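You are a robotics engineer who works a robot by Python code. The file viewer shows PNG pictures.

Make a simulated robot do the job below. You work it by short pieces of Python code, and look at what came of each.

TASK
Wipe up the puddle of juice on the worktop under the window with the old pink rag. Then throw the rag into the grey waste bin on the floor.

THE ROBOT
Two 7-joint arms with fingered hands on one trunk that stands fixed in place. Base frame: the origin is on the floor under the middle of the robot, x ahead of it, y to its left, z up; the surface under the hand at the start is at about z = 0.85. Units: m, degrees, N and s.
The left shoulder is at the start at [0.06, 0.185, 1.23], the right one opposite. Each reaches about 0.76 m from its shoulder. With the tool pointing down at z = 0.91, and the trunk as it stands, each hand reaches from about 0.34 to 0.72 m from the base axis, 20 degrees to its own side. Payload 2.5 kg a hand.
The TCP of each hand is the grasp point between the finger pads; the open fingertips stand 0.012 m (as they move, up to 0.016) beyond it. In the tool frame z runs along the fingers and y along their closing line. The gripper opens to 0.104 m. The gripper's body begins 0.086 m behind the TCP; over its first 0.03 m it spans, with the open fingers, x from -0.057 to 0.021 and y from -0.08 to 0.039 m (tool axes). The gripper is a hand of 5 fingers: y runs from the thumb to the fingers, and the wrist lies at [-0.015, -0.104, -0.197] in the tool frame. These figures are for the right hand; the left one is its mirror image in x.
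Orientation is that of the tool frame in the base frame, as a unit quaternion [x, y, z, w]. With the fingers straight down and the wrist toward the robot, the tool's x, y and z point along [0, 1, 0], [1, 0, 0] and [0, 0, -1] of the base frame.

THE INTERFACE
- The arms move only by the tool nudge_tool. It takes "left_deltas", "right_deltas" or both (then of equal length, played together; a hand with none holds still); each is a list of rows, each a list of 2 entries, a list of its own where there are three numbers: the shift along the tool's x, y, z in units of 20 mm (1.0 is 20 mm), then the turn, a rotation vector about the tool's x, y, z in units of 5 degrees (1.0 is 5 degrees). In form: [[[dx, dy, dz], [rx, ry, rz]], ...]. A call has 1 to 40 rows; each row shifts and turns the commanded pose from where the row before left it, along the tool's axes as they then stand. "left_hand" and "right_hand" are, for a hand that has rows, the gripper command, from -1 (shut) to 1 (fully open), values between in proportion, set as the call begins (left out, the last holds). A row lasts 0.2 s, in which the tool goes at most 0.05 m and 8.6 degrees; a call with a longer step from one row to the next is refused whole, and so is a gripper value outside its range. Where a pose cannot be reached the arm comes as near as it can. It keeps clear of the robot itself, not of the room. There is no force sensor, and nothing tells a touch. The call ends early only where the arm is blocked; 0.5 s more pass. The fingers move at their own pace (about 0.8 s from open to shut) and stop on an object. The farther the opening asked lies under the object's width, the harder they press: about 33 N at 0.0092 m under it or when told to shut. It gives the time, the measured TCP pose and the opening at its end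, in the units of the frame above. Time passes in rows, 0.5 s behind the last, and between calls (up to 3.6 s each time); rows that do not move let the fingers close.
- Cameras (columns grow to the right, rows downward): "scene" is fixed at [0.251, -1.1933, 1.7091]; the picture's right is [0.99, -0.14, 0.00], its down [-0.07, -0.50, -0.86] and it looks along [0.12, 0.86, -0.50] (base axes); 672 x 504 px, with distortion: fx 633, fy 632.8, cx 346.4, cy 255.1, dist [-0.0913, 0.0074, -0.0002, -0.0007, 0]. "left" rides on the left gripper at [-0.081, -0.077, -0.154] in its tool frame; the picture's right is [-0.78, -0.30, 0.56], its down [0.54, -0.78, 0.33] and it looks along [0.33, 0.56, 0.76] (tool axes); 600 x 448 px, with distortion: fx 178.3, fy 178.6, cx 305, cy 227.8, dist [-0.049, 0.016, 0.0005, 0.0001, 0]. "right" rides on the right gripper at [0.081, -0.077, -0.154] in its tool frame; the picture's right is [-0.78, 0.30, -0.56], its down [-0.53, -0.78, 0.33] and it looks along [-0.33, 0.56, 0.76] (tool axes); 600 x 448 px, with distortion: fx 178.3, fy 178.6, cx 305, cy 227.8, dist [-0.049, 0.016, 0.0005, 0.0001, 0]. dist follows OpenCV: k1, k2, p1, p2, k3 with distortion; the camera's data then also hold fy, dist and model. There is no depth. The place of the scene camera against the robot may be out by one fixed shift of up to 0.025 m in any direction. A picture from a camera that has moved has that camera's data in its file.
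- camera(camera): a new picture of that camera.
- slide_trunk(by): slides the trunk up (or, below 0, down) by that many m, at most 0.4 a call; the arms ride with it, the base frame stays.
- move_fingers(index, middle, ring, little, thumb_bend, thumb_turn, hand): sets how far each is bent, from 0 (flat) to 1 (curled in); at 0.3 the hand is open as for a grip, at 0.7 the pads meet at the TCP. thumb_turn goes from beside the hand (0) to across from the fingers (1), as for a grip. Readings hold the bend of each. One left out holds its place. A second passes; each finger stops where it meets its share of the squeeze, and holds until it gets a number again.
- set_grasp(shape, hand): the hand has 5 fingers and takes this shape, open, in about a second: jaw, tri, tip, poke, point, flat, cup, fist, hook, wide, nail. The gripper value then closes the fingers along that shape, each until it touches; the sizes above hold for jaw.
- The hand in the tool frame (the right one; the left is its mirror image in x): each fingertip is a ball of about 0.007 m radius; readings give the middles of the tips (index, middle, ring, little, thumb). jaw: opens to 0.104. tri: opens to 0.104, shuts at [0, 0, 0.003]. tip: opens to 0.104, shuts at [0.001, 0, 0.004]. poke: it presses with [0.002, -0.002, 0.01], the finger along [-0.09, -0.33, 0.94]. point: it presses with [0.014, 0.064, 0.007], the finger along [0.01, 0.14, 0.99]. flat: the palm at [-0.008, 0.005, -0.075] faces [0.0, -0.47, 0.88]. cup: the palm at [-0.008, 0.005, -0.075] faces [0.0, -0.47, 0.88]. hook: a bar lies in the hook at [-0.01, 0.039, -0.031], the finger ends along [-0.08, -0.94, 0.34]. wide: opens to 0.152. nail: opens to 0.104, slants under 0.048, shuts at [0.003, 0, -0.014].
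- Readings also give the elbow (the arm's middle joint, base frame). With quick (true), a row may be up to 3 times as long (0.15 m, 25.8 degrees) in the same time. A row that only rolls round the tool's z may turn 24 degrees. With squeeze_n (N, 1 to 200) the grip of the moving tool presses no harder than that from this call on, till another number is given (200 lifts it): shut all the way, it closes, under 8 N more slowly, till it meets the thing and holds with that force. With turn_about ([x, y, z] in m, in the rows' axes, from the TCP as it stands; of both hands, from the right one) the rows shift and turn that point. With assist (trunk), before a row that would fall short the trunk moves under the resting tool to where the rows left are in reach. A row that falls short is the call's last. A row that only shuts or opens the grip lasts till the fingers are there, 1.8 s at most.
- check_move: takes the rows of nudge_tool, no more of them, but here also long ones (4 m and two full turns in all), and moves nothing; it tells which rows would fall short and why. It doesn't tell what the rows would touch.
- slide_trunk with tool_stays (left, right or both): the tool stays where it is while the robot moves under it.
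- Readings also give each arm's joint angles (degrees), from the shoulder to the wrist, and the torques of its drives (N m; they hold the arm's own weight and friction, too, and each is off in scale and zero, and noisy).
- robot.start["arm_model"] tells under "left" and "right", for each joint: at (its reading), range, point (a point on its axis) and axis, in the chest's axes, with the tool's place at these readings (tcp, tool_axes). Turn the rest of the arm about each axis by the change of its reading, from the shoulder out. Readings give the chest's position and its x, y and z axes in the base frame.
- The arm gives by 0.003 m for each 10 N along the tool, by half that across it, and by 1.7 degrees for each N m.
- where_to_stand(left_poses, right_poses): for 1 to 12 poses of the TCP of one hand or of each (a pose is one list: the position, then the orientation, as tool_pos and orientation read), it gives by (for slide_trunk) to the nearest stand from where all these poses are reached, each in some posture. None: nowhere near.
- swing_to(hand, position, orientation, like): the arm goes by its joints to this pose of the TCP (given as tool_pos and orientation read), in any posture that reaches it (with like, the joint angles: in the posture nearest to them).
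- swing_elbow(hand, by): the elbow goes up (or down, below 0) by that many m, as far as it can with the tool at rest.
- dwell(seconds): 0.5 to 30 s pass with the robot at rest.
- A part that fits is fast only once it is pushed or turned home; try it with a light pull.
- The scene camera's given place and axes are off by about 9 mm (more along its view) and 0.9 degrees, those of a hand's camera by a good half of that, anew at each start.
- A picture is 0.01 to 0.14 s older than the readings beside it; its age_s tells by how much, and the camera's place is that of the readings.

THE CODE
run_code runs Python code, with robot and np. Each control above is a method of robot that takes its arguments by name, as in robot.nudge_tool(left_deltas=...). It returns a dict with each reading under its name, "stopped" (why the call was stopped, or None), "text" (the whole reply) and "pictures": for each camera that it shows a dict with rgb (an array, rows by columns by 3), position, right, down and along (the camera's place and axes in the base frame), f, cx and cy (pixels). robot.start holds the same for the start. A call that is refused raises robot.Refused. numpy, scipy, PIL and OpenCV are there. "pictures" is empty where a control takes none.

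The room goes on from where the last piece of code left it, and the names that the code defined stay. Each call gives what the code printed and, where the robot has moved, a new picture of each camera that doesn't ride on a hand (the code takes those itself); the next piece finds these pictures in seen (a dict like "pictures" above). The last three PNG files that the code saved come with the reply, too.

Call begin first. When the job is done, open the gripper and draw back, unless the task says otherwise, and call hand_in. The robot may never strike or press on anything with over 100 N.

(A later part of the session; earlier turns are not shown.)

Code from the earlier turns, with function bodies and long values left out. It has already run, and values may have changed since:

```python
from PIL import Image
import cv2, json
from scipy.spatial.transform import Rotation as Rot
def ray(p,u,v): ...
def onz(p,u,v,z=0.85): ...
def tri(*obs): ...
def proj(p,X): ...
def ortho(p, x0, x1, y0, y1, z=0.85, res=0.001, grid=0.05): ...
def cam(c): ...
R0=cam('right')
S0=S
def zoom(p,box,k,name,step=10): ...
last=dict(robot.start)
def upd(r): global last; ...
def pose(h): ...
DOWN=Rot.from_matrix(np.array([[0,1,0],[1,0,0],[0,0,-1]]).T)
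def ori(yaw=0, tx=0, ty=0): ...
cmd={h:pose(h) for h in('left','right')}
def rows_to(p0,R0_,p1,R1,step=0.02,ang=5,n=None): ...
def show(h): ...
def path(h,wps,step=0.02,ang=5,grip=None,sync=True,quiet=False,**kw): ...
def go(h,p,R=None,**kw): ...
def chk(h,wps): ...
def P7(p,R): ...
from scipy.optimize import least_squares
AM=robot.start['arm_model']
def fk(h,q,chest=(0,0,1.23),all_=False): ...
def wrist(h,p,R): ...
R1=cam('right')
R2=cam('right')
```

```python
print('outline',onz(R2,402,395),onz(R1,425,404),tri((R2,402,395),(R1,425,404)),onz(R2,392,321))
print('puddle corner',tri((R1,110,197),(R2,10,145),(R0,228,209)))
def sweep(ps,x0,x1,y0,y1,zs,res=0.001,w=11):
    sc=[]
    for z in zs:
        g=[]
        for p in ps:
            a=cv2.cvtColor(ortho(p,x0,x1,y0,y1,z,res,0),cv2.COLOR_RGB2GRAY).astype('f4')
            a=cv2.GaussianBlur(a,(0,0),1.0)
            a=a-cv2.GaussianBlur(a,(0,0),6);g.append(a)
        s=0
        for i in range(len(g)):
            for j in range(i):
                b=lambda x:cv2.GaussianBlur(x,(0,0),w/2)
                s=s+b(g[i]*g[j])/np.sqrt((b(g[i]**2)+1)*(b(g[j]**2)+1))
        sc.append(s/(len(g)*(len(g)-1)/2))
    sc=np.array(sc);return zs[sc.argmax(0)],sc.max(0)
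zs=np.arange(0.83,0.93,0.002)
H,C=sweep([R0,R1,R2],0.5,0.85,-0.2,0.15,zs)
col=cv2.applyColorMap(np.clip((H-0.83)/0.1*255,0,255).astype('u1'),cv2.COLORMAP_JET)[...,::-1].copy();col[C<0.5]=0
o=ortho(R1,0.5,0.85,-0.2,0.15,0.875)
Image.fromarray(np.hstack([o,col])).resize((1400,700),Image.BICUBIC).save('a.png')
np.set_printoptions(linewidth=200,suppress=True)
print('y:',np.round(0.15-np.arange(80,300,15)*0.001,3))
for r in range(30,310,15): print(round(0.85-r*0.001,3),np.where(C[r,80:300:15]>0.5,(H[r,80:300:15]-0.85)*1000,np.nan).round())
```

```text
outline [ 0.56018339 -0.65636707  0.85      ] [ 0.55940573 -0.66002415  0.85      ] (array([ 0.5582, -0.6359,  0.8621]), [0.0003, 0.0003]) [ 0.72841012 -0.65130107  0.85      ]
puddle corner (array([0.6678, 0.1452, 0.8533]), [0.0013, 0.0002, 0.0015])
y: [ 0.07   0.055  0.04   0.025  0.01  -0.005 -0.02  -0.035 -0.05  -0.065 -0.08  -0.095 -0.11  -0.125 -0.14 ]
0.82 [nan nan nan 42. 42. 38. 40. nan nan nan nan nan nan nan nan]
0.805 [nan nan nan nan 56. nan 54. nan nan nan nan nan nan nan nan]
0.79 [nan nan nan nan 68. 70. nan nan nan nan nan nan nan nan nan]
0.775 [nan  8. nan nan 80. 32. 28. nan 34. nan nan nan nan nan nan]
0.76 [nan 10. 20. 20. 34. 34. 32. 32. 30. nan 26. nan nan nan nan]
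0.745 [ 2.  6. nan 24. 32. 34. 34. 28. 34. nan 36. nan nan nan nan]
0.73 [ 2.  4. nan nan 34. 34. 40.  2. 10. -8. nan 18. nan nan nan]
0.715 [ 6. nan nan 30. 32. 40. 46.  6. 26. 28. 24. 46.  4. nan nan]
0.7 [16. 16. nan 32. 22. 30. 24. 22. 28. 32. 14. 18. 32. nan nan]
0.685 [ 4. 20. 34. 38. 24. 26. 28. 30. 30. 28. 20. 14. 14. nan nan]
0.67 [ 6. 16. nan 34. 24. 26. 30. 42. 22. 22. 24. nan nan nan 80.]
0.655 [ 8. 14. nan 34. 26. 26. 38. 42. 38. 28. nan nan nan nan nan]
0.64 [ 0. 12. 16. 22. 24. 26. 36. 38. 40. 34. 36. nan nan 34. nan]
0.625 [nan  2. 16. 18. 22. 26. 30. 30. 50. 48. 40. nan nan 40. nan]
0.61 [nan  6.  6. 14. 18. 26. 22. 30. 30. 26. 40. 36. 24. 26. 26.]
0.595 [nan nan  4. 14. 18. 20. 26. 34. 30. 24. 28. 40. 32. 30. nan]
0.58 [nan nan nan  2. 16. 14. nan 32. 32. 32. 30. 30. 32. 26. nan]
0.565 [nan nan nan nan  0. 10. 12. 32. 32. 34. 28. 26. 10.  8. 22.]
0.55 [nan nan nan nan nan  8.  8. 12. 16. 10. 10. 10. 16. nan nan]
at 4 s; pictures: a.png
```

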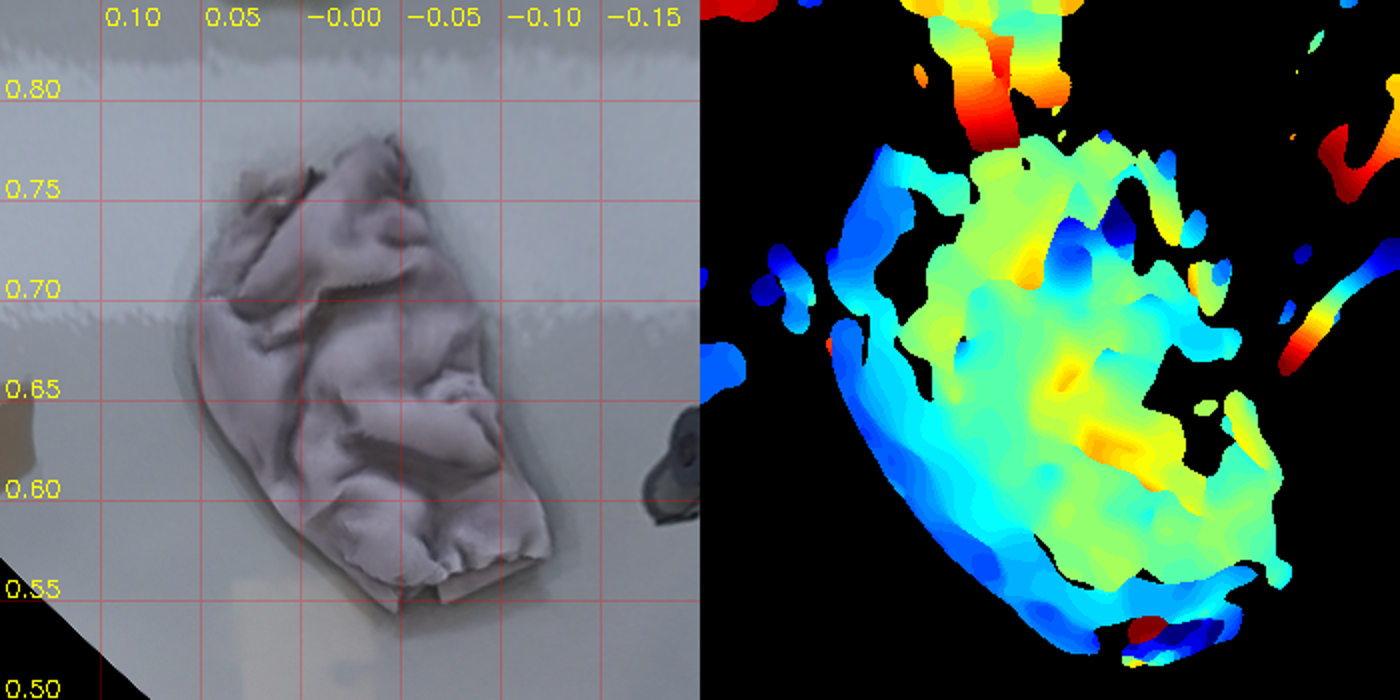

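```python
r=upd(robot.slide_trunk(by=-0.12,tool_stays='both'));print(r['stopped']);show('right');show('left')
go('right',[0.645,-0.035,0.96],ori(15,-10))
print(last['right_fingertips'])
R3=cam('right');Image.fromarray(R3['rgb']).resize((1200,896),Image.LANCZOS).save('a.png')
```

```text
None
right pos [0.6186, -0.2, 1.0293] q [0.705, 0.704, 0.062, 0.061] open 0.1038 J [97.5, 42.4, -81.1, 79.1, -116.0, 67.1, -140.2] T [11.13, -0.47, 6.89, -0.6, -0.98, -0.81, 0.04] elbow [0.2704, -0.3534, 1.1399] chest [-0.0002, 0.0006, 1.1082] t 6.6
left pos [0.2627, 0.3956, 1.1358] q [0.708, 0.706, 0.001, 0.001] open 0.1036 J [-46.7, 82.5, 110.8, 110.9, 99.6, -115.4, 15.3] T [2.79, 5.49, 2.38, -0.63, -0.24, 0.8, -0.02] elbow [0.0407, 0.4539, 1.1036] chest [-0.0002, 0.0006, 1.1082] t 6.6
err [ 0.     -0.0006  0.0001] [ 0.3 -0.4 -0.1]
right pos [0.645, -0.0356, 0.9601] q [0.606, 0.791, 0.065, 0.054] open 0.1038 J [90.3, 19.3, -84.1, 64.8, -119.0, 56.0, -142.7] T [12.94, 0.03, 6.45, -0.12, -0.86, -0.76, 0.06] elbow [0.3207, -0.2563, 1.1145] chest [-0.0002, 0.0006, 1.1082] t 8.9
[[0.0057, 0.0577, 0.0032], [-0.0114, 0.0587, 0.0052], [-0.0284, 0.0591, -0.0002], [-0.0426, 0.0574, -0.0193], [0.0001, -0.0592, 0.0016]]
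at 9 s; pictures: scene, a.png
```

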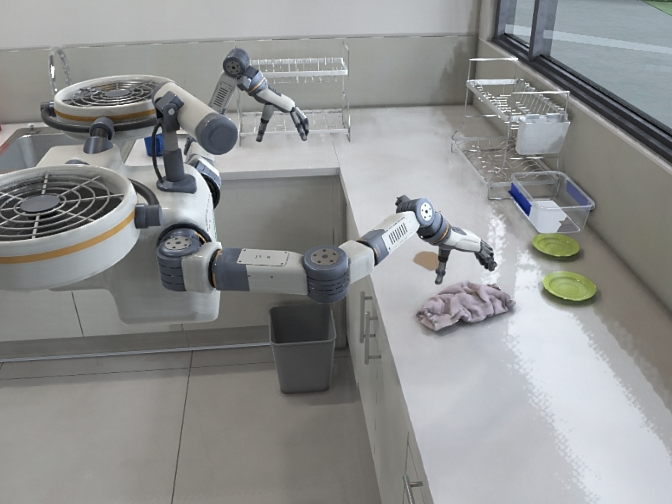

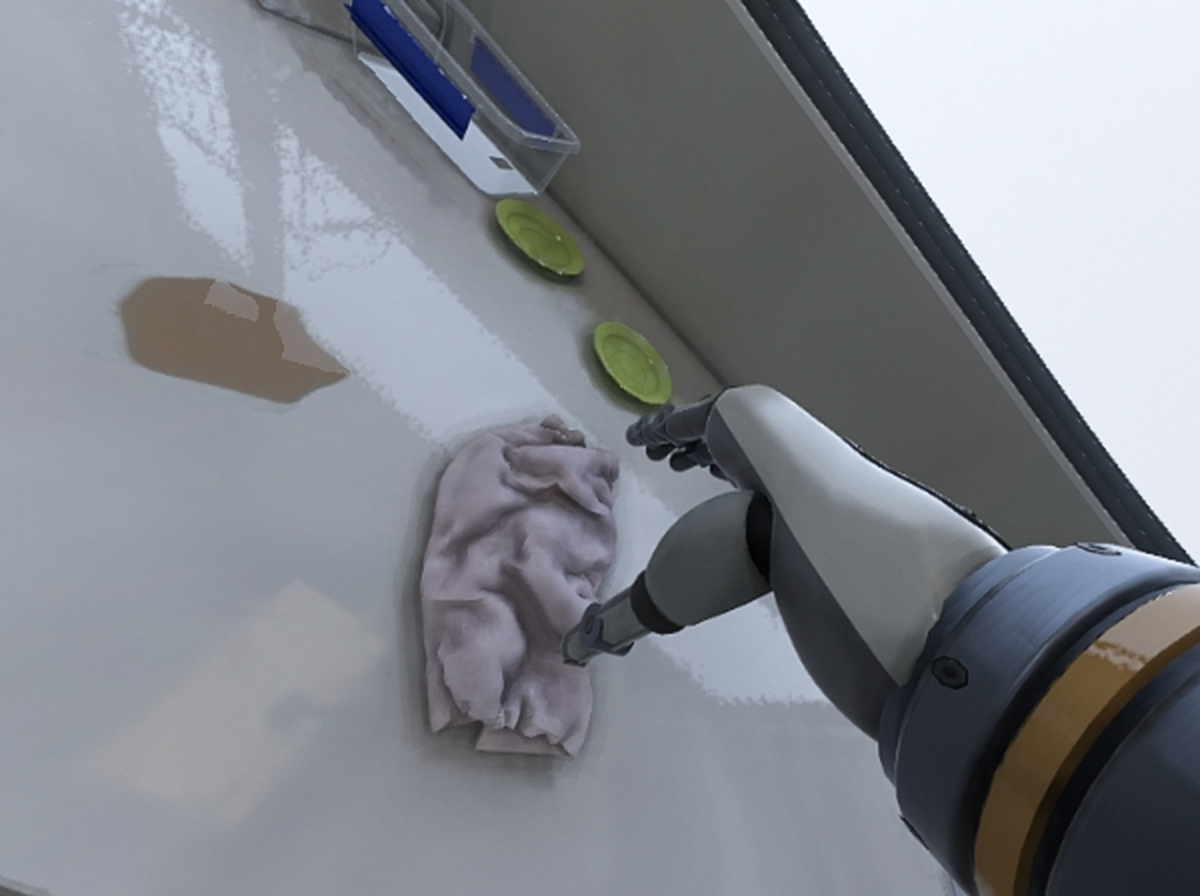

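```python
go('right',[0.65,-0.025,0.925],ori(15,-5))
def probe(h,zs,stop=4.0):
    p,R=cmd[h];T0=None
    for z in zs:
        go(h,[p[0],p[1],z],R,sync=False,quiet=True)
        T=np.array(last[h+'_joint torques'])
        if T0 is None:T0=T
        print(round(z,4),(np.array(last[h+'_tool_pos'])-cmd[h][0]).round(4),T,last[h+'_bend'],last[h+'_opening'])
        if T0[0]-T[0]>stop: break
probe('right',np.arange(0.915,0.869,-0.005))
R4=cam('right');Image.fromarray(R4['rgb']).resize((1200,896),Image.LANCZOS).save('a.png')
```

```text
err [-0.0003  0.0003  0.    ] [-0.2  0.2  0.1]
right pos [0.6497, -0.0247, 0.925] q [0.609, 0.792, 0.037, 0.026] open 0.1038 J [87.8, 13.2, -84.6, 54.4, -115.5, 55.3, -147.8] T [13.19, -0.22, 5.3, -0.07, -0.77, -0.73, 0.05] elbow [0.3288, -0.2289, 1.0997] chest [-0.0002, 0.0005, 1.1082] t 9.8
0.915 [-0.0004  0.0007 -0.0014] [12.69 -0.57  5.64 -0.38 -0.72 -0.79  0.03] [0.3, 0.3, 0.3, 0.3, 0.3, 0.97] 0.1038
0.91 [ 0.0008  0.0001 -0.0008] [13.17 -0.47  5.82 -0.32 -0.72 -0.78  0.06] [0.3, 0.3, 0.3, 0.3, 0.3, 0.97] 0.1038
0.905 [ 0.001   0.0004 -0.0014] [13.07 -0.7   5.78 -0.18 -0.67 -0.77  0.05] [0.3, 0.3, 0.3, 0.3, 0.3, 0.97] 0.1038
0.9 [-0.0001 -0.0011 -0.0009] [12.9  -0.61  5.91 -0.59 -0.57 -0.73  0.02] [0.3, 0.3, 0.3, 0.3, 0.3, 0.97] 0.1038
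0.895 [ 0.0011  0.0005 -0.0003] [12.55 -0.76  5.68 -0.15 -0.66 -0.74  0.05] [0.3, 0.3, 0.3, 0.3, 0.3, 0.97] 0.1038
0.89 [ 0.0018 -0.0003  0.    ] [12.75 -0.83  6.09 -0.11 -0.44 -0.78 -0.01] [0.3, 0.3, 0.3, 0.3, 0.3, 0.97] 0.1036
0.885 [ 0.0019 -0.0005  0.0002] [13.   -0.89  5.67 -0.15 -0.71 -0.74  0.07] [0.3, 0.3, 0.3, 0.3, 0.3, 0.97] 0.1036
0.88 [ 0.0017 -0.0005  0.0008] [12.77 -0.69  5.39 -0.01 -0.65 -0.75  0.06] [0.3, 0.3, 0.3, 0.3, 0.3, 0.97] 0.1036
0.875 [ 0.0017 -0.0009  0.0002] [12.79 -0.89  5.58 -0.23 -0.62 -0.73 -0.01] [0.3, 0.3, 0.3, 0.3, 0.3, 0.97] 0.1036
0.87 [ 0.0012 -0.0005 -0.0014] [13.18 -0.52  5.39  0.05 -0.58 -0.7   0.07] [0.3, 0.3, 0.3, 0.3, 0.3, 0.97] 0.1037
at 15 s; pictures: scene, a.png
```

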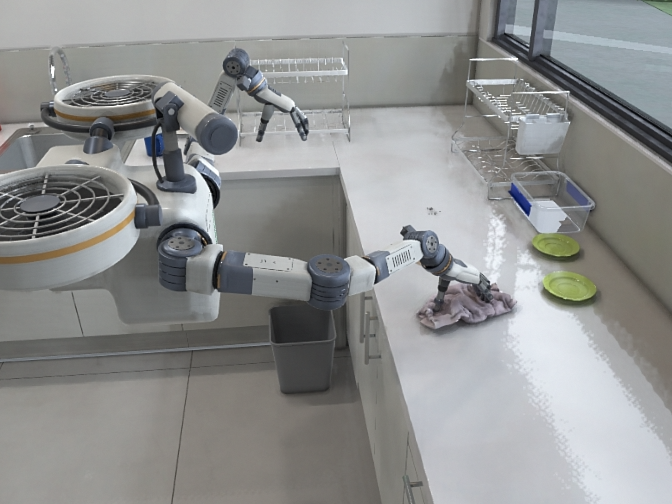

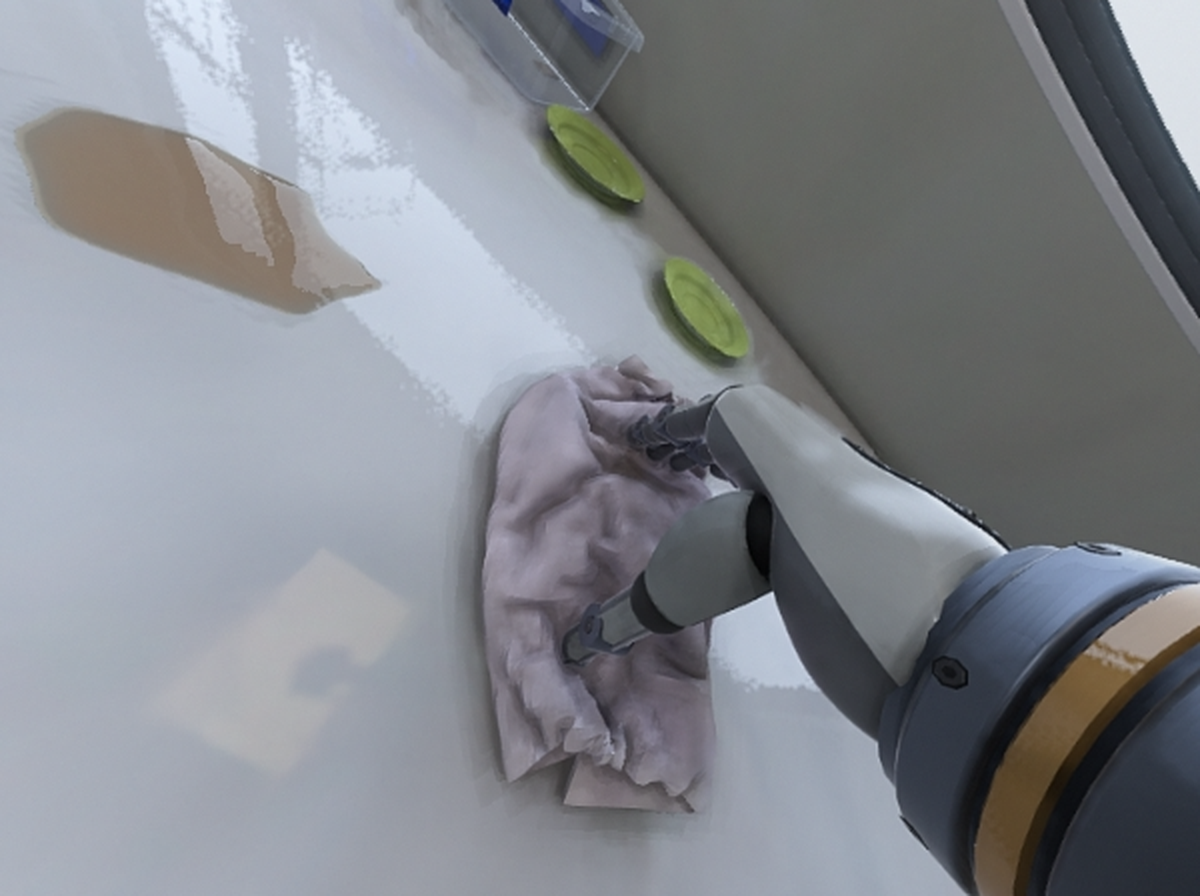

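```python
go('right',[0.63,-0.035,0.98],ori(15,-5))
go('right',[0.42,-0.36,1.0],ori(15,-10),step=0.03)
chk('left',[([0.45,0.30,1.05],ori(0,-8)),([0.60,0.08,1.0],ori(0,-8)),([0.645,-0.025,0.95],ori(0,-8)),([0.645,-0.025,0.865],ori(0,-8))])
R5=cam('right');Image.fromarray(R5['rgb']).resize((1200,896),Image.LANCZOS).save('a.png')
```

```text
err [-0.0022  0.0002  0.0018] [-0.2  0.2  0.1]
right pos [0.6278, -0.0348, 0.9818] q [0.609, 0.792, 0.037, 0.026] open 0.1037 J [93.9, 18.5, -83.2, 64.1, -112.6, 62.8, -145.3] T [13.2, -0.29, 6.7, -0.73, -0.67, -0.64, 0.01] elbow [0.3206, -0.2527, 1.13] chest [-0.0001, 0.0006, 1.1082] t 17.1
err [0.0179 0.0255 0.0005] [ 0.7 -0.1  0.2]
right pos [0.4379, -0.3345, 1.0005] q [0.608, 0.79, 0.064, 0.05] open 0.1037 J [89.6, 92.2, -74.8, 112.8, -89.8, 57.7, -172.5] T [5.46, -0.61, 7.4, -1.74, -0.29, -0.78, 0.08] elbow [0.0687, -0.458, 1.1128] chest [-0.0002, 0.0006, 1.1082] t 20.1
left hand would fall short: row 2, 3, 4 (row 2: joint 1, 2 at its end (1 is at the shoulder); short by 0.031 m and 0.0 degrees; another posture of the arm reaches the last pose; with assist the robot looks for a place from which the rows are in reach)
left fingertips at the last pose, as now bent (base frame): [[0.702, -0.031, 0.869], [0.703, -0.014, 0.868], [0.703, 0.003, 0.872], [0.698, 0.018, 0.891], [0.586, -0.025, 0.854]]
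at 20 s; pictures: scene, a.png
```

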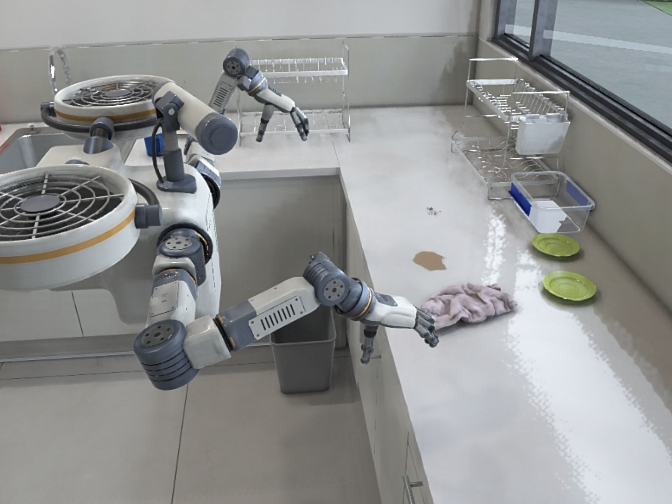

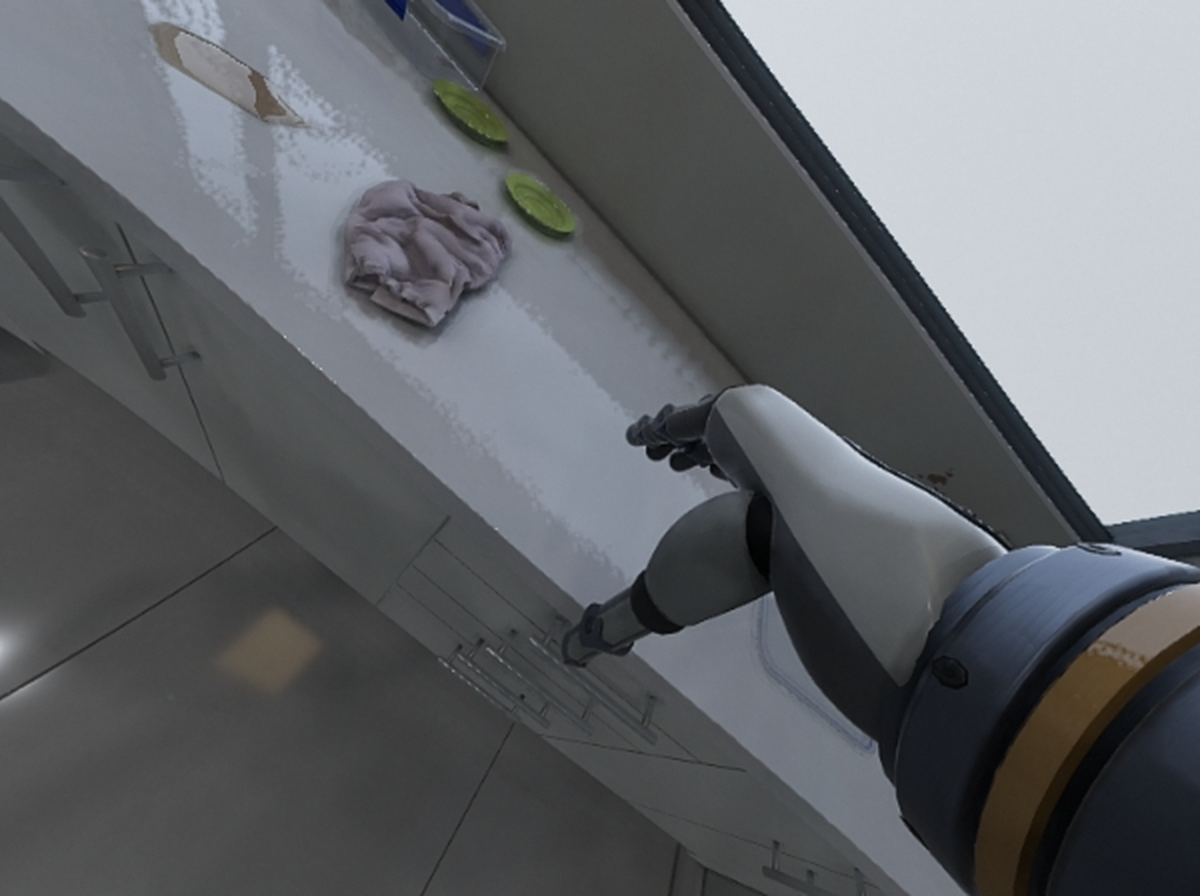

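```python
def ik(h,p,R,q0,chest=None,w=0.0005):
    chest=np.array(last['chest position']) if chest is None else np.array(chest)
    rg=np.array(AM[h]['range']);Rm=R.as_matrix();q0=np.clip(np.array(q0,float),rg[:,0]+1,rg[:,1]-1)
    def f(q):
        P,RR=fk(h,q,chest)
        return np.r_[(P-p)*10,Rot.from_matrix(RR@Rm.T).as_rotvec(),w*np.radians(q-q0)*10]
    s=least_squares(f,q0,bounds=(rg[:,0],rg[:,1]))
    P,RR,pts=fk(h,s.x,chest,True)
    return s.x.round(1),round(np.linalg.norm(s.fun[:6]),4),pts[3].round(3)
for q0 in ([90,15,84,55,115,-55,140],[90,15,84,55,-65,55,-40],[70,0,40,55,115,-55,140],[70,0,40,55,-65,55,-40],[70,0,10,55,0,-30,0],[70,0,10,55,0,30,0]):
    print(q0)
    for p,R,ch in [([0.52,0.28,1.05],ori(0,-8),None),([0.645,-0.025,0.865],ori(-10,-8),None),([0.645,0.2,0.865],ori(-10,-8),None),([0.32,0.74,0.5],ori(60,-20),[0,0,0.8])]:
        print('   ',*ik('left',np.array(p),R,q0,ch))
print(onz(S0,340,168),onz(S0,240,173))
```

```text
[90, 15, 84, 55, 115, -55, 140]
    [153.3   4.1 147.  130.6 -41.8 -67.6 172. ] 0.9556 [0.195 0.216 1.341]
    [ 77.7 -23.  147.    2.  164.  -33.2  47.3] 0.6523 [0.303 0.09  1.038]
    [ 68.4 -23.   63.6  66.1 149.5  66.9 128. ] 0.0001 [0.301 0.097 1.022]
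    [ 70.2  35.1 110.9  62.2 157.6  41.5 104.8] 0.0001 [0.255 0.356 0.722]
[90, 15, 84, 55, -65, 55, -40]
    [  57.3   16.    10.6  102.4 -164.   115.   172. ] 0.0536 [0.288 0.263 0.985]
    [ 55.1 -23.    0.4  51.7 -17.5 -63.5   4.7] 0.0001 [0.275 0.08  0.982]
    [  49.7    8.1   -0.8   66.1 -164.    71.8  167.8] 0.0003 [0.277 0.223 0.95 ]
    [ 70.2  35.1 110.9  62.2 -22.5 -41.5 -75.2] 0.0001 [0.255 0.356 0.722]
[70, 0, 40, 55, 115, -55, 140]
    [ 81.4 -23.   52.3 101.  136.8 104.7 125.3] 0.0001 [0.314 0.095 1.082]
    [ 63.5 -23.   13.   40.  164.   62.6 172. ] 0.1718 [0.293 0.084 1.014]
    [ 68.4 -23.   63.6  66.1 149.5  66.9 128. ] 0.0001 [0.301 0.097 1.022]
    [ 58.6  32.4 100.3  62.2 164.   45.  119.2] 0.0001 [0.244 0.346 0.684]
[70, 0, 40, 55, -65, 55, -40]
    [  81.4  -23.    52.3  101.   -43.1 -104.7  -54.7] 0.0001 [0.313 0.095 1.082]
    [ 55.1 -23.    0.4  51.7 -17.5 -63.5   4.7] 0.0001 [0.275 0.08  0.982]
    [ 68.3 -23.   63.5  66.1 -30.4 -66.9 -51.9] 0.0001 [0.301 0.097 1.022]
    [ 52.4  31.7  94.5  62.2 -12.3 -46.3 -53.4] 0.0001 [0.233 0.344 0.665]
[70, 0, 10, 55, 0, -30, 0]
    [  58.1   21.7    4.6  101.    22.1 -115.    -0.1] 0.0 [0.283 0.287 0.993]
    [ 55.1 -21.   -3.7  51.7 -14.4 -64.1   6.9] 0.0 [0.278 0.088 0.981]
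    [ 49.8   3.9   5.8  66.1  10.8 -72.8 -16.5] 0.0 [0.278 0.206 0.95 ]
    [ 19.9  36.8  64.6  62.2   8.4 -47.3 -14.3] 0.0 [0.138 0.361 0.61 ]
[70, 0, 10, 55, 0, 30, 0]
    [  57.3   16.    10.6  102.4 -164.   115.   172. ] 0.0536 [0.288 0.263 0.985]
    [ 55.1 -23.    0.4  51.7 -17.5 -63.5   4.7] 0.0 [0.275 0.08  0.982]
    [ 49.6   7.3   0.4  66.1  15.1 -72.  -12.9] 0.0 [0.277 0.22  0.95 ]
    [ 17.7  37.7  62.6  62.2   9.8 -47.  -11.6] 0.0001 [0.13  0.364 0.61 ]
[0.5121899  0.88274559 0.85      ] [0.16050222 0.88656103 0.85      ]
at 20 s; pictures: none, as the robot has not moved
```

```python
R=ori(-5,-10);p=np.array([0.56,0.22,1.03])
q,e,el=ik('left',p,R,[75,25,60,85,-35,-85,-35],w=0.02);print(q,e,el)
print(ik('left',np.array([0.645,-0.025,0.865]),ori(-5,-8),[80,-10,70,55,-60,-60,-35],w=0.02))
r=upd(robot.swing_to(hand='left',position=p.tolist(),orientation=R.as_quat().tolist(),like=q.tolist()));print(r['stopped']);show('left')
chk('left',[([0.60,0.08,1.0],ori(0,-8)),([0.645,-0.025,0.95],ori(0,-8)),([0.645,-0.025,0.865],ori(0,-8))])
L1=cam('left');Image.fromarray(L1['rgb']).resize((1200,896),Image.LANCZOS).save('a.png')
```

```text
[  71.   -22.3   40.    94.7  -29.5 -102.8  -41.7] 0.0287 [0.306 0.095 1.04 ]
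(array([ 82.6, -23. ,  59.9,   9.2, -64.6, -52.3,   7.4]), np.float64(0.2085), array([0.314, 0.096, 1.085]))
None
left pos [0.5606, 0.2204, 1.0291] q [0.734, 0.673, 0.058, 0.063] open 0.1036 J [66.8, 42.2, -33.4, 96.3, 48.8, -89.3, 25.2] T [11.53, 2.14, 4.19, 1.87, -0.31, 0.72, -0.02] elbow [0.257, 0.3568, 1.0456] chest [0.0011, -0.0005, 1.108] t 24.7
every row is in reach
left fingertips at the last pose, as now bent (base frame): [[0.703, -0.032, 0.872], [0.704, -0.015, 0.871], [0.704, 0.002, 0.875], [0.699, 0.017, 0.893], [0.587, -0.026, 0.856]]
at 25 s; pictures: scene, a.png
```

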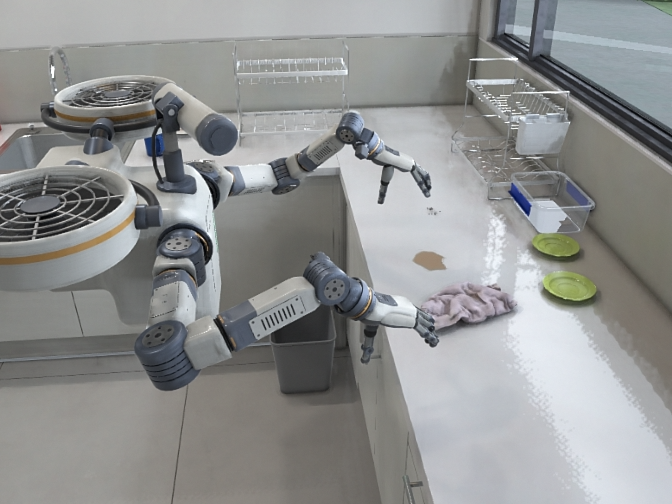

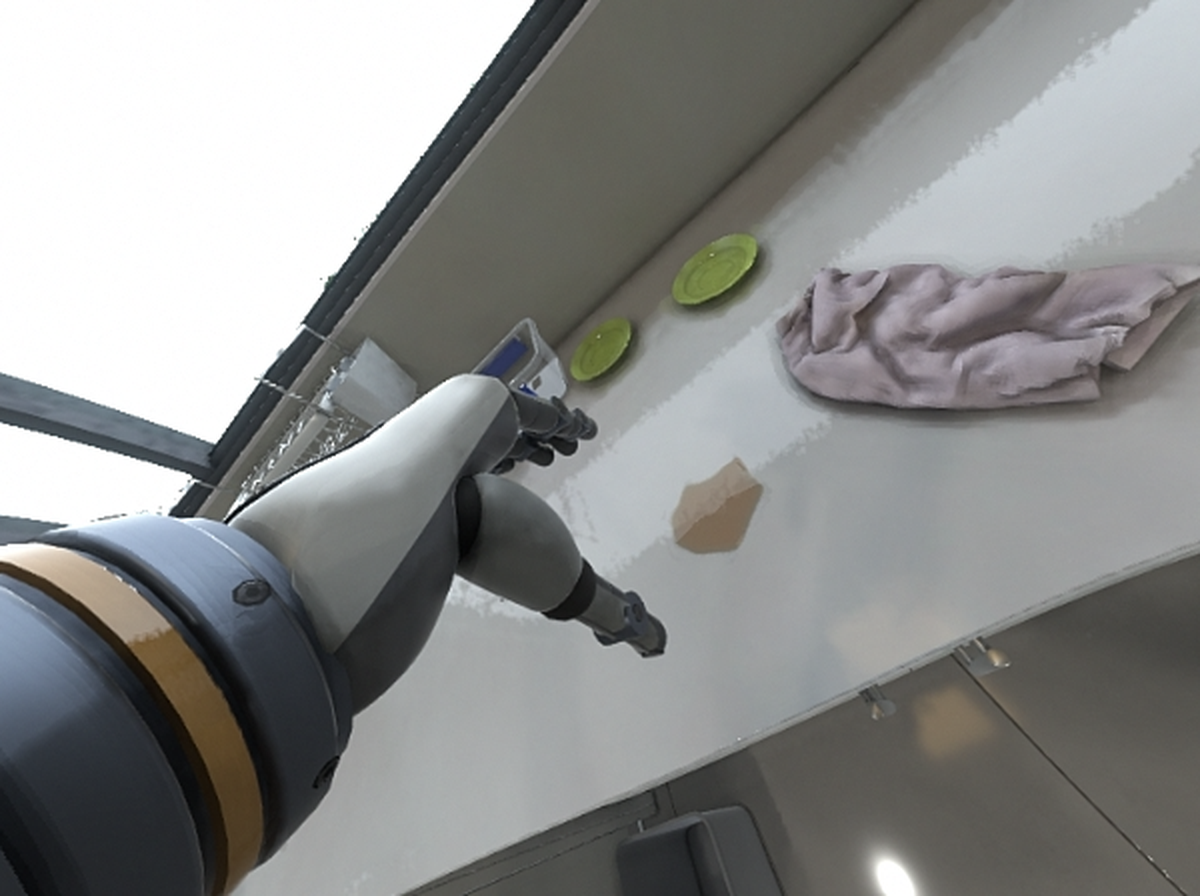

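```python
chk('left',[([0.60,0.08,1.0],ori(0,-8)),([0.648,-0.028,0.95],ori(3,-4)),([0.648,-0.028,0.862],ori(3,-4))])
path('left',[([0.60,0.08,1.0],ori(0,-8)),([0.648,-0.028,0.94],ori(3,-4))])
L2=cam('left');Image.fromarray(L2['rgb']).resize((1200,896),Image.LANCZOS).save('a.png')
Image.fromarray(np.hstack([ortho(L1,0.5,0.85,-0.2,0.3,0.875),ortho(L2,0.5,0.85,-0.2,0.3,0.875)])).resize((1500,525)).save('b.png')
```

```text
every row is in reach
left fingertips at the last pose, as now bent (base frame): [[0.706, -0.032, 0.865], [0.706, -0.015, 0.864], [0.706, 0.002, 0.868], [0.701, 0.017, 0.886], [0.589, -0.032, 0.857]]
err [-0.0017 -0.0014  0.0014] [0.  0.1 0. ]
left pos [0.6463, -0.0294, 0.9414] q [0.688, 0.725, 0.026, 0.023] open 0.1036 J [82.8, -6.7, -62.1, 39.6, 33.8, -72.7, 46.0] T [14.18, -0.4, 2.11, 2.57, -0.71, 0.62, 0.04] elbow [0.3286, 0.1363, 1.0843] chest [-0.0015, -0.0003, 1.1097] t 28.2
at 28 s; pictures: scene, a.png, b.png
```

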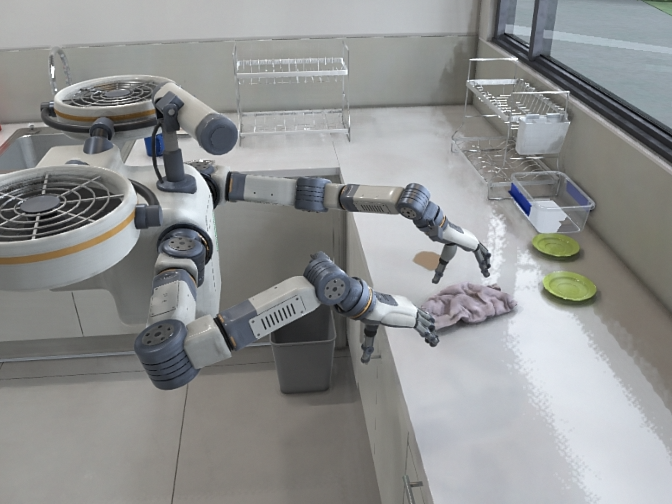

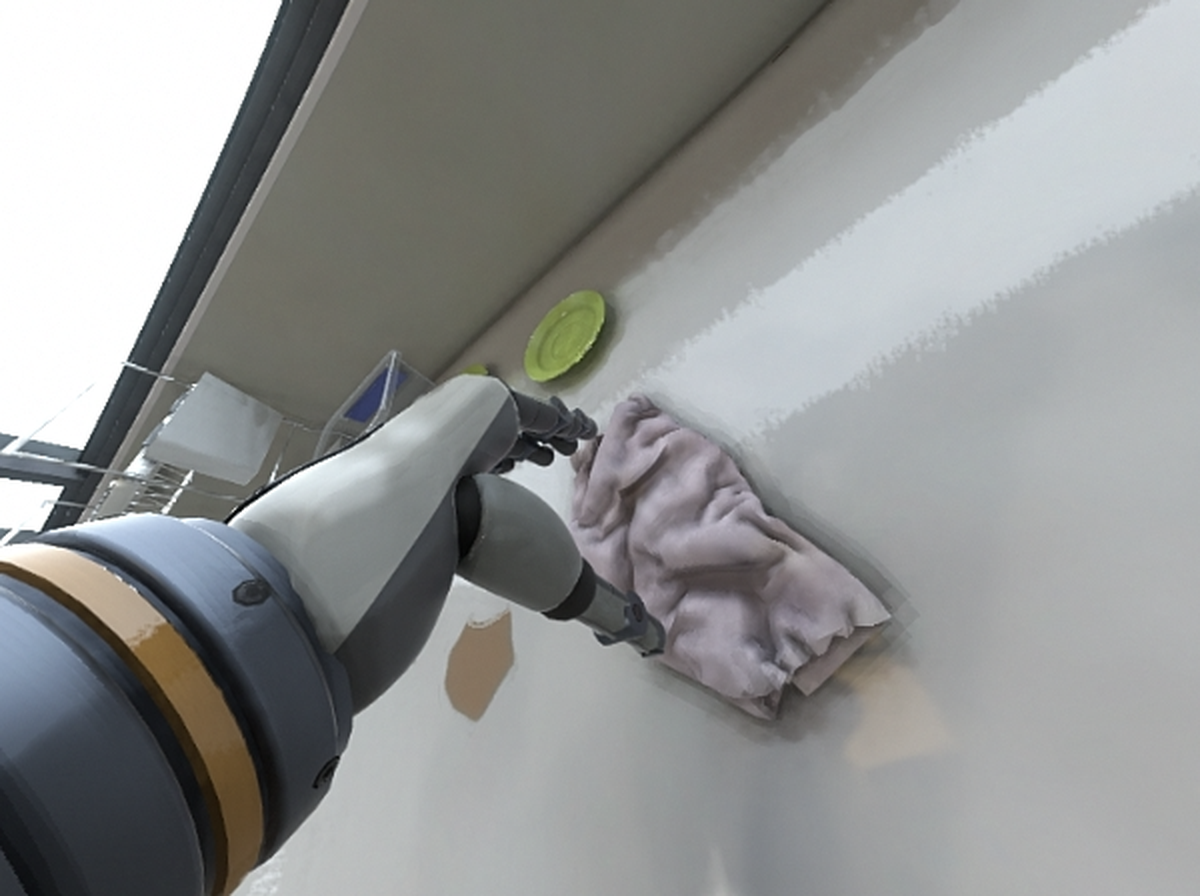

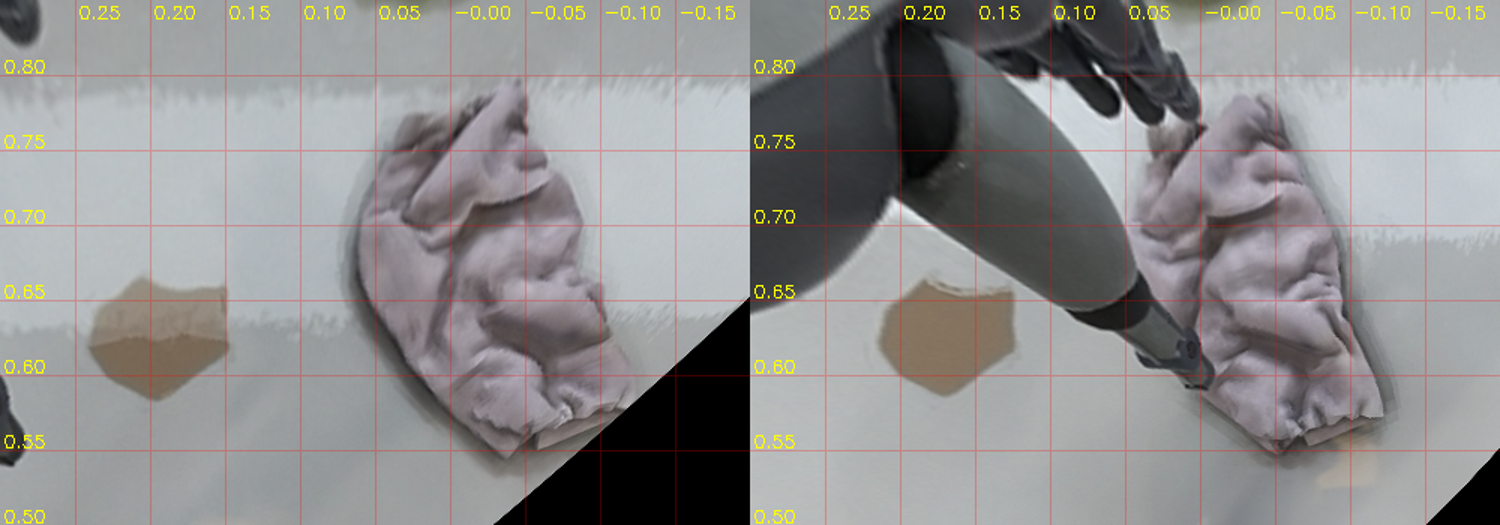

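```python
go('left',[0.653,-0.032,0.895],ori(5,-5),step=0.012)
probe('left',[0.885,0.877,0.872,0.868,0.865,0.862,0.859],stop=2.5)
L3=cam('left');Image.fromarray(L3['rgb']).resize((1200,896),Image.LANCZOS).save('a.png')
```

```text
err [0.0005 0.001  0.0005] [-0.1 -0.1  0. ]
left pos [0.6535, -0.031, 0.8955] q [0.675, 0.736, 0.032, 0.031] open 0.1036 J [80.1, -8.1, -69.8, 35.0, 34.9, -65.2, 51.6] T [13.66, -0.8, 2.12, 2.06, -0.7, 0.52, 0.03] elbow [0.3209, 0.1272, 1.0716] chest [0.0001, 0.0004, 1.1108] t 29.3
0.885 [0.0015 0.0024 0.0005] [13.51 -1.34  2.47  1.26 -0.66  0.57 -0.03] [0.3, 0.3, 0.3, 0.3, 0.3, 0.97] 0.1036
0.877 [ 0.0012  0.0004 -0.0007] [13.64 -0.49  1.94  1.77 -0.7   0.49  0.04] [0.3, 0.3, 0.3, 0.3, 0.3, 0.97] 0.1036
0.872 [ 0.0012  0.     -0.0005] [13.92 -0.35  2.44  1.11 -0.62  0.44 -0.03] [0.3, 0.3, 0.3, 0.3, 0.3, 0.97] 0.1036
0.868 [0.0004 0.0015 0.0011] [13.36 -1.38  2.06  0.62 -0.53  0.38 -0.05] [0.3, 0.3, 0.3, 0.3, 0.3, 0.97] 0.1038
0.865 [0.0006 0.0015 0.0027] [11.06 -1.2   1.88  0.58 -0.32  0.29 -0.11] [0.3, 0.3, 0.3, 0.3, 0.3, 0.97] 0.1038
0.862 [0.0007 0.0004 0.005 ] [ 9.5  -1.59  1.32  0.37 -0.02 -0.12 -0.13] [0.3, 0.3, 0.3, 0.3, 0.3, 0.97] 0.1038
at 33 s; pictures: scene, a.png
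```

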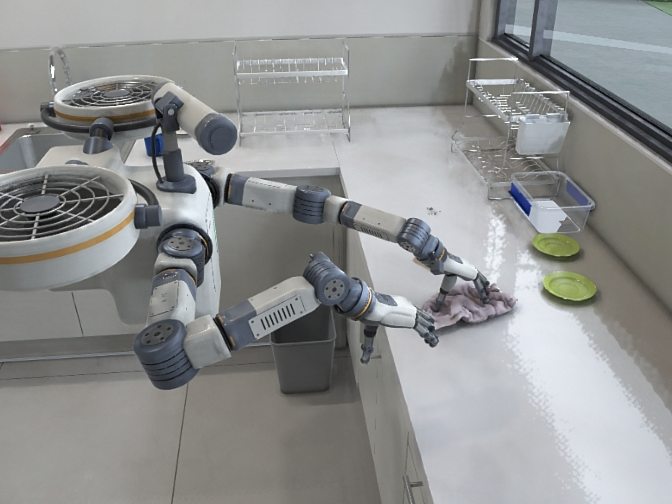

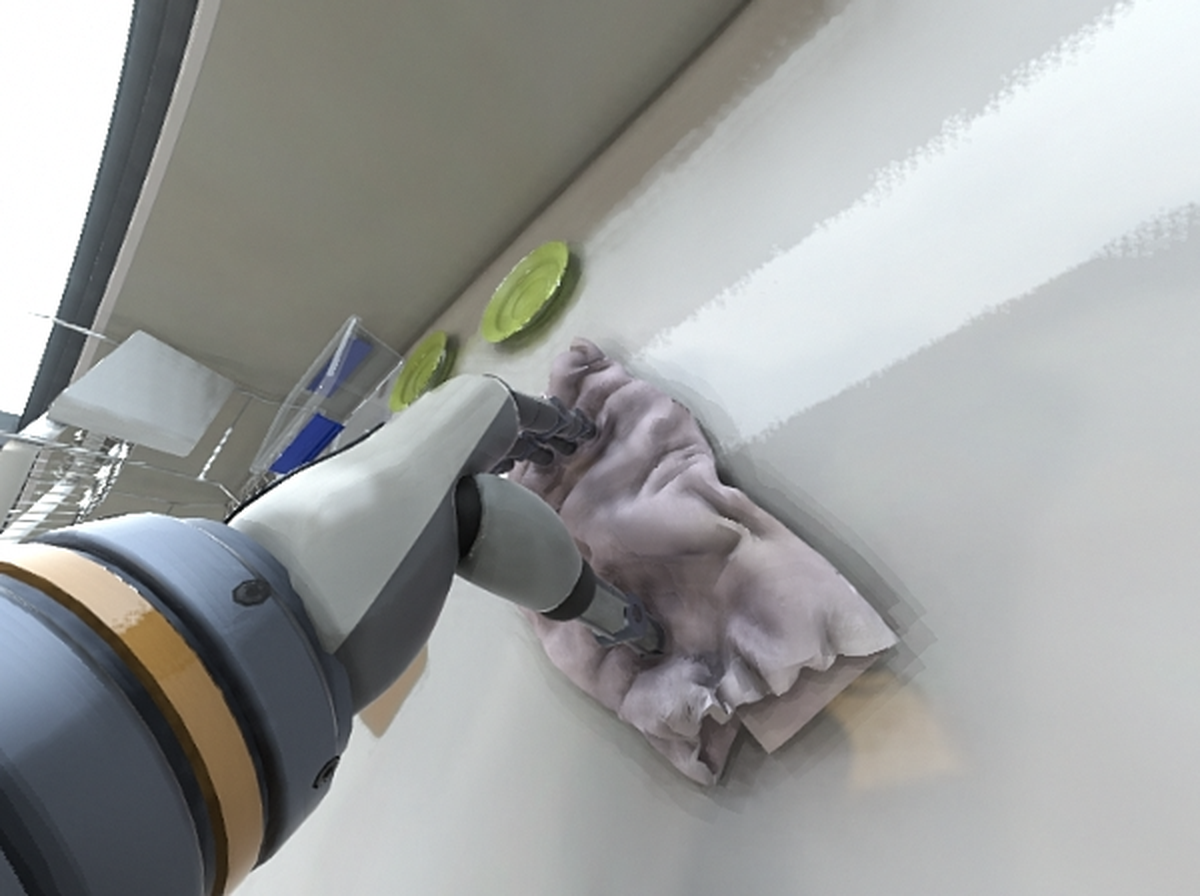

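```python
p,R=cmd['left']
go('left',[p[0],p[1],0.869],R,sync=False)
for g in (0.3,-0.3,-1):
    r=upd(robot.nudge_tool(left_deltas=[[[0,0,0],[0,0,0]]]*3,left_hand=g));show('left');print(last['left_bend'],last['left_fingertips'])
L4=cam('left');Image.fromarray(L4['rgb']).resize((1200,896),Image.LANCZOS).save('a.png')
R6=cam('right');zoom(R6,(60,0,320,200),4,'b.png',20)
```

```text
err [ 0.0001  0.0009 -0.0011] [-0.2 -0.1 -0. ]
left pos [0.6531, -0.0311, 0.8679] q [0.675, 0.737, 0.033, 0.031] open 0.0987 J [80.3, -8.0, -79.3, 33.5, 41.4, -60.8, 55.0] T [13.21, -0.46, 1.88, 1.37, -0.68, 0.57, 0.06] elbow [0.3253, 0.1287, 1.0683] chest [0.0, 0.0002, 1.1087] t 33.5
left pos [0.6535, -0.031, 0.8678] q [0.675, 0.736, 0.033, 0.031] open 0.0413 J [80.3, -7.9, -79.4, 33.6, 41.3, -60.7, 55.1] T [13.36, -0.9, 2.06, 1.08, -0.71, 0.55, 0.04] elbow [0.3253, 0.1287, 1.0683] chest [0.0001, 0.0002, 1.1088] t 34.6
[0.56, 0.49, 0.47, 0.47, 0.61, 1.0] [[-0.0071, 0.0264, 0.0032], [0.011, 0.035, 0.0028], [0.0272, 0.0385, 0.0], [0.0432, 0.0394, -0.0115], [-0.0009, -0.0103, -0.0002]]
left pos [0.6534, -0.0311, 0.8678] q [0.675, 0.736, 0.034, 0.032] open 0.0298 J [80.3, -7.9, -79.4, 33.6, 41.3, -60.7, 55.1] T [13.9, -0.86, 2.19, 1.04, -0.59, 0.42, 0.0] elbow [0.3253, 0.1287, 1.0683] chest [0.0001, 0.0002, 1.1088] t 35.5
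[0.59, 0.57, 0.62, 0.62, 0.6, 1.0] [[-0.0062, 0.0217, 0.0035], [0.0109, 0.024, 0.0037], [0.0266, 0.0183, 0.0001], [0.0434, 0.0198, -0.0116], [-0.0008, -0.0188, 0.002]]
left pos [0.6535, -0.0311, 0.8678] q [0.675, 0.736, 0.034, 0.032] open 0.0129 J [80.3, -7.9, -79.4, 33.6, 41.3, -60.7, 55.2] T [13.8, -0.59, 2.15, 1.01, -0.6, 0.42, -0.01] elbow [0.3253, 0.1287, 1.0683] chest [0.0001, 0.0002, 1.1088] t 36.9
[0.65, 0.67, 0.68, 0.68, 0.68, 1.0] [[-0.0007, 0.014, 0.0033], [0.0104, 0.0133, 0.0016], [0.0261, 0.0096, 0.0001], [0.0435, 0.013, -0.0123], [0.0016, -0.0012, -0.0019]]
at 37 s; pictures: scene, a.png, b.png
```

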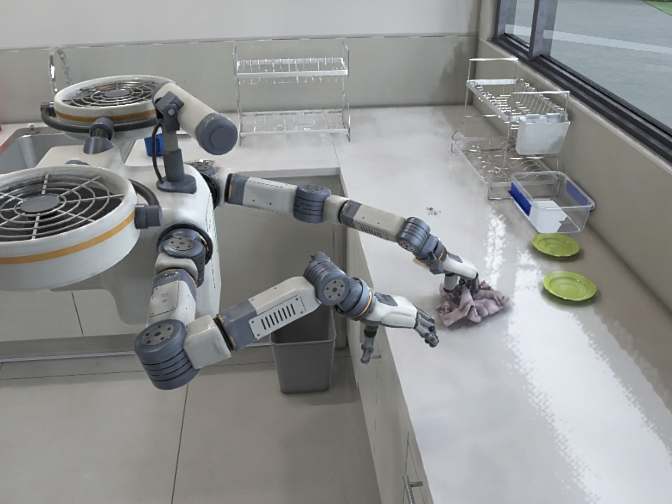

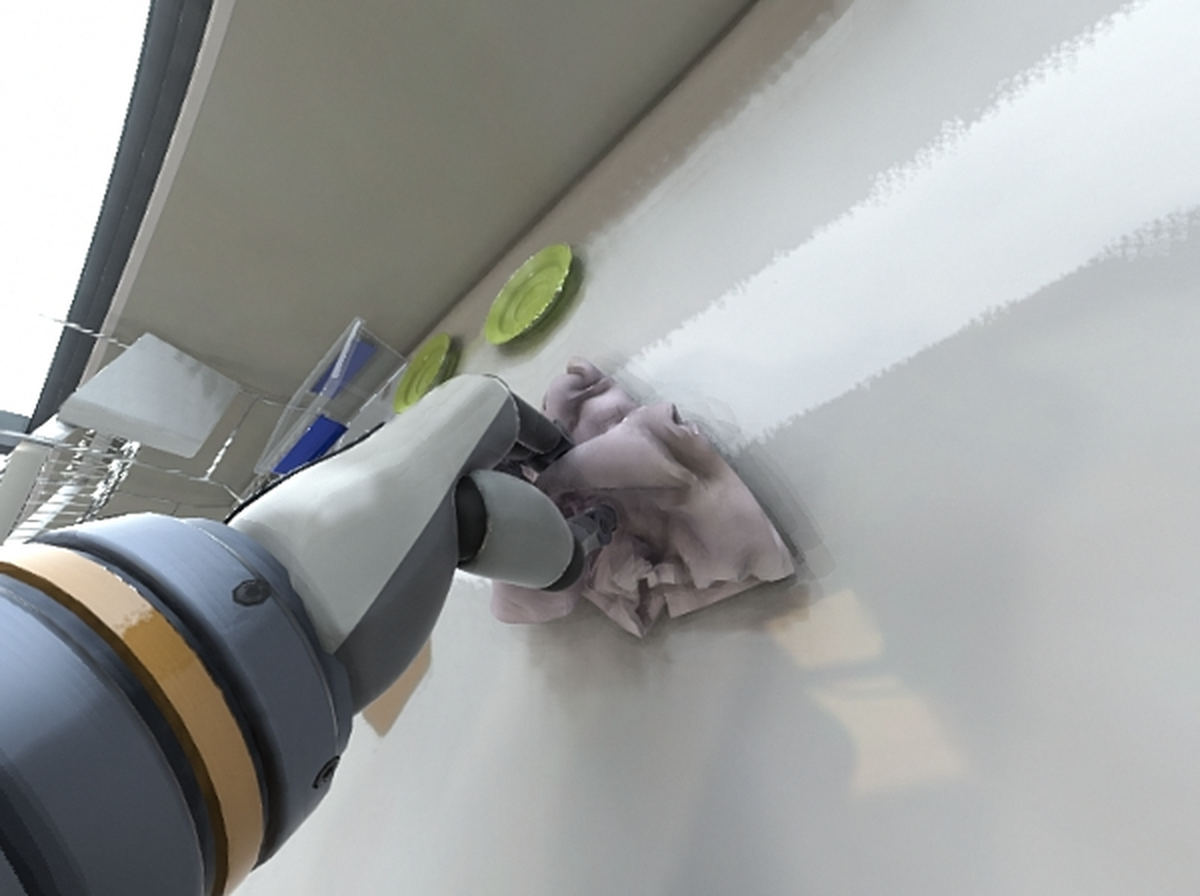

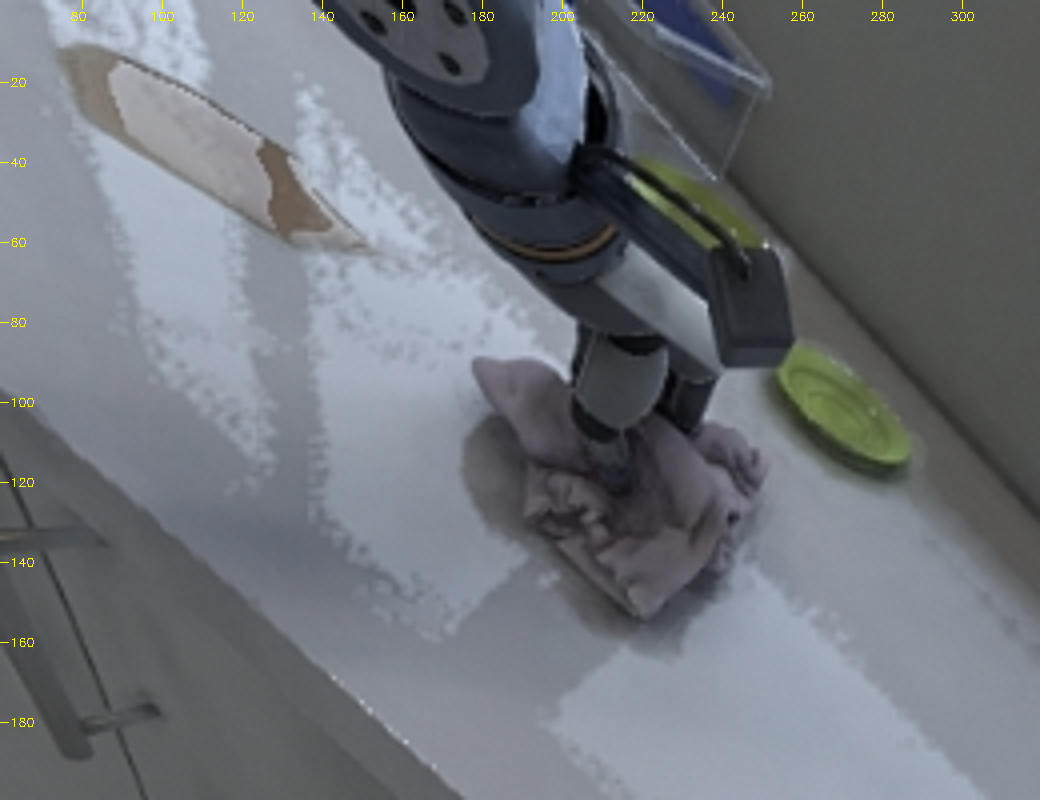

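```python
go('left',[0.645,-0.02,0.94],ori(5,-5),step=0.012)
print(last['left_bend'],last['left_fingertips'])
L5=cam('left');Image.fromarray(L5['rgb']).resize((1200,896),Image.LANCZOS).save('a.png')
R6=cam('right');zoom(R6,(60,0,320,200),4,'b.png',20)
zoom(cam('scene'),(380,190,560,350),6,'c.png',20)
```

```text
err [ 0.0011 -0.0007  0.0006] [-0.  -0.4 -0. ]
left pos [0.6461, -0.0207, 0.9406] q [0.675, 0.737, 0.03, 0.032] open 0.0028 J [88.1, -1.8, -80.3, 44.6, 48.3, -69.3, 55.6] T [14.59, -0.79, 3.23, 0.5, -0.56, 0.58, -0.03] elbow [0.3294, 0.1572, 1.1079] chest [0.0003, -0.0001, 1.1125] t 38.8
[0.65, 0.67, 0.71, 0.71, 0.73, 1.0] [[-0.0075, 0.0114, 0.0051], [0.0131, 0.0113, 0.0036], [0.026, 0.0046, 0.0002], [0.0432, 0.0074, -0.0123], [0.0006, 0.0021, -0.0016]]
at 39 s; pictures: scene, a.png, b.png, c.png
```

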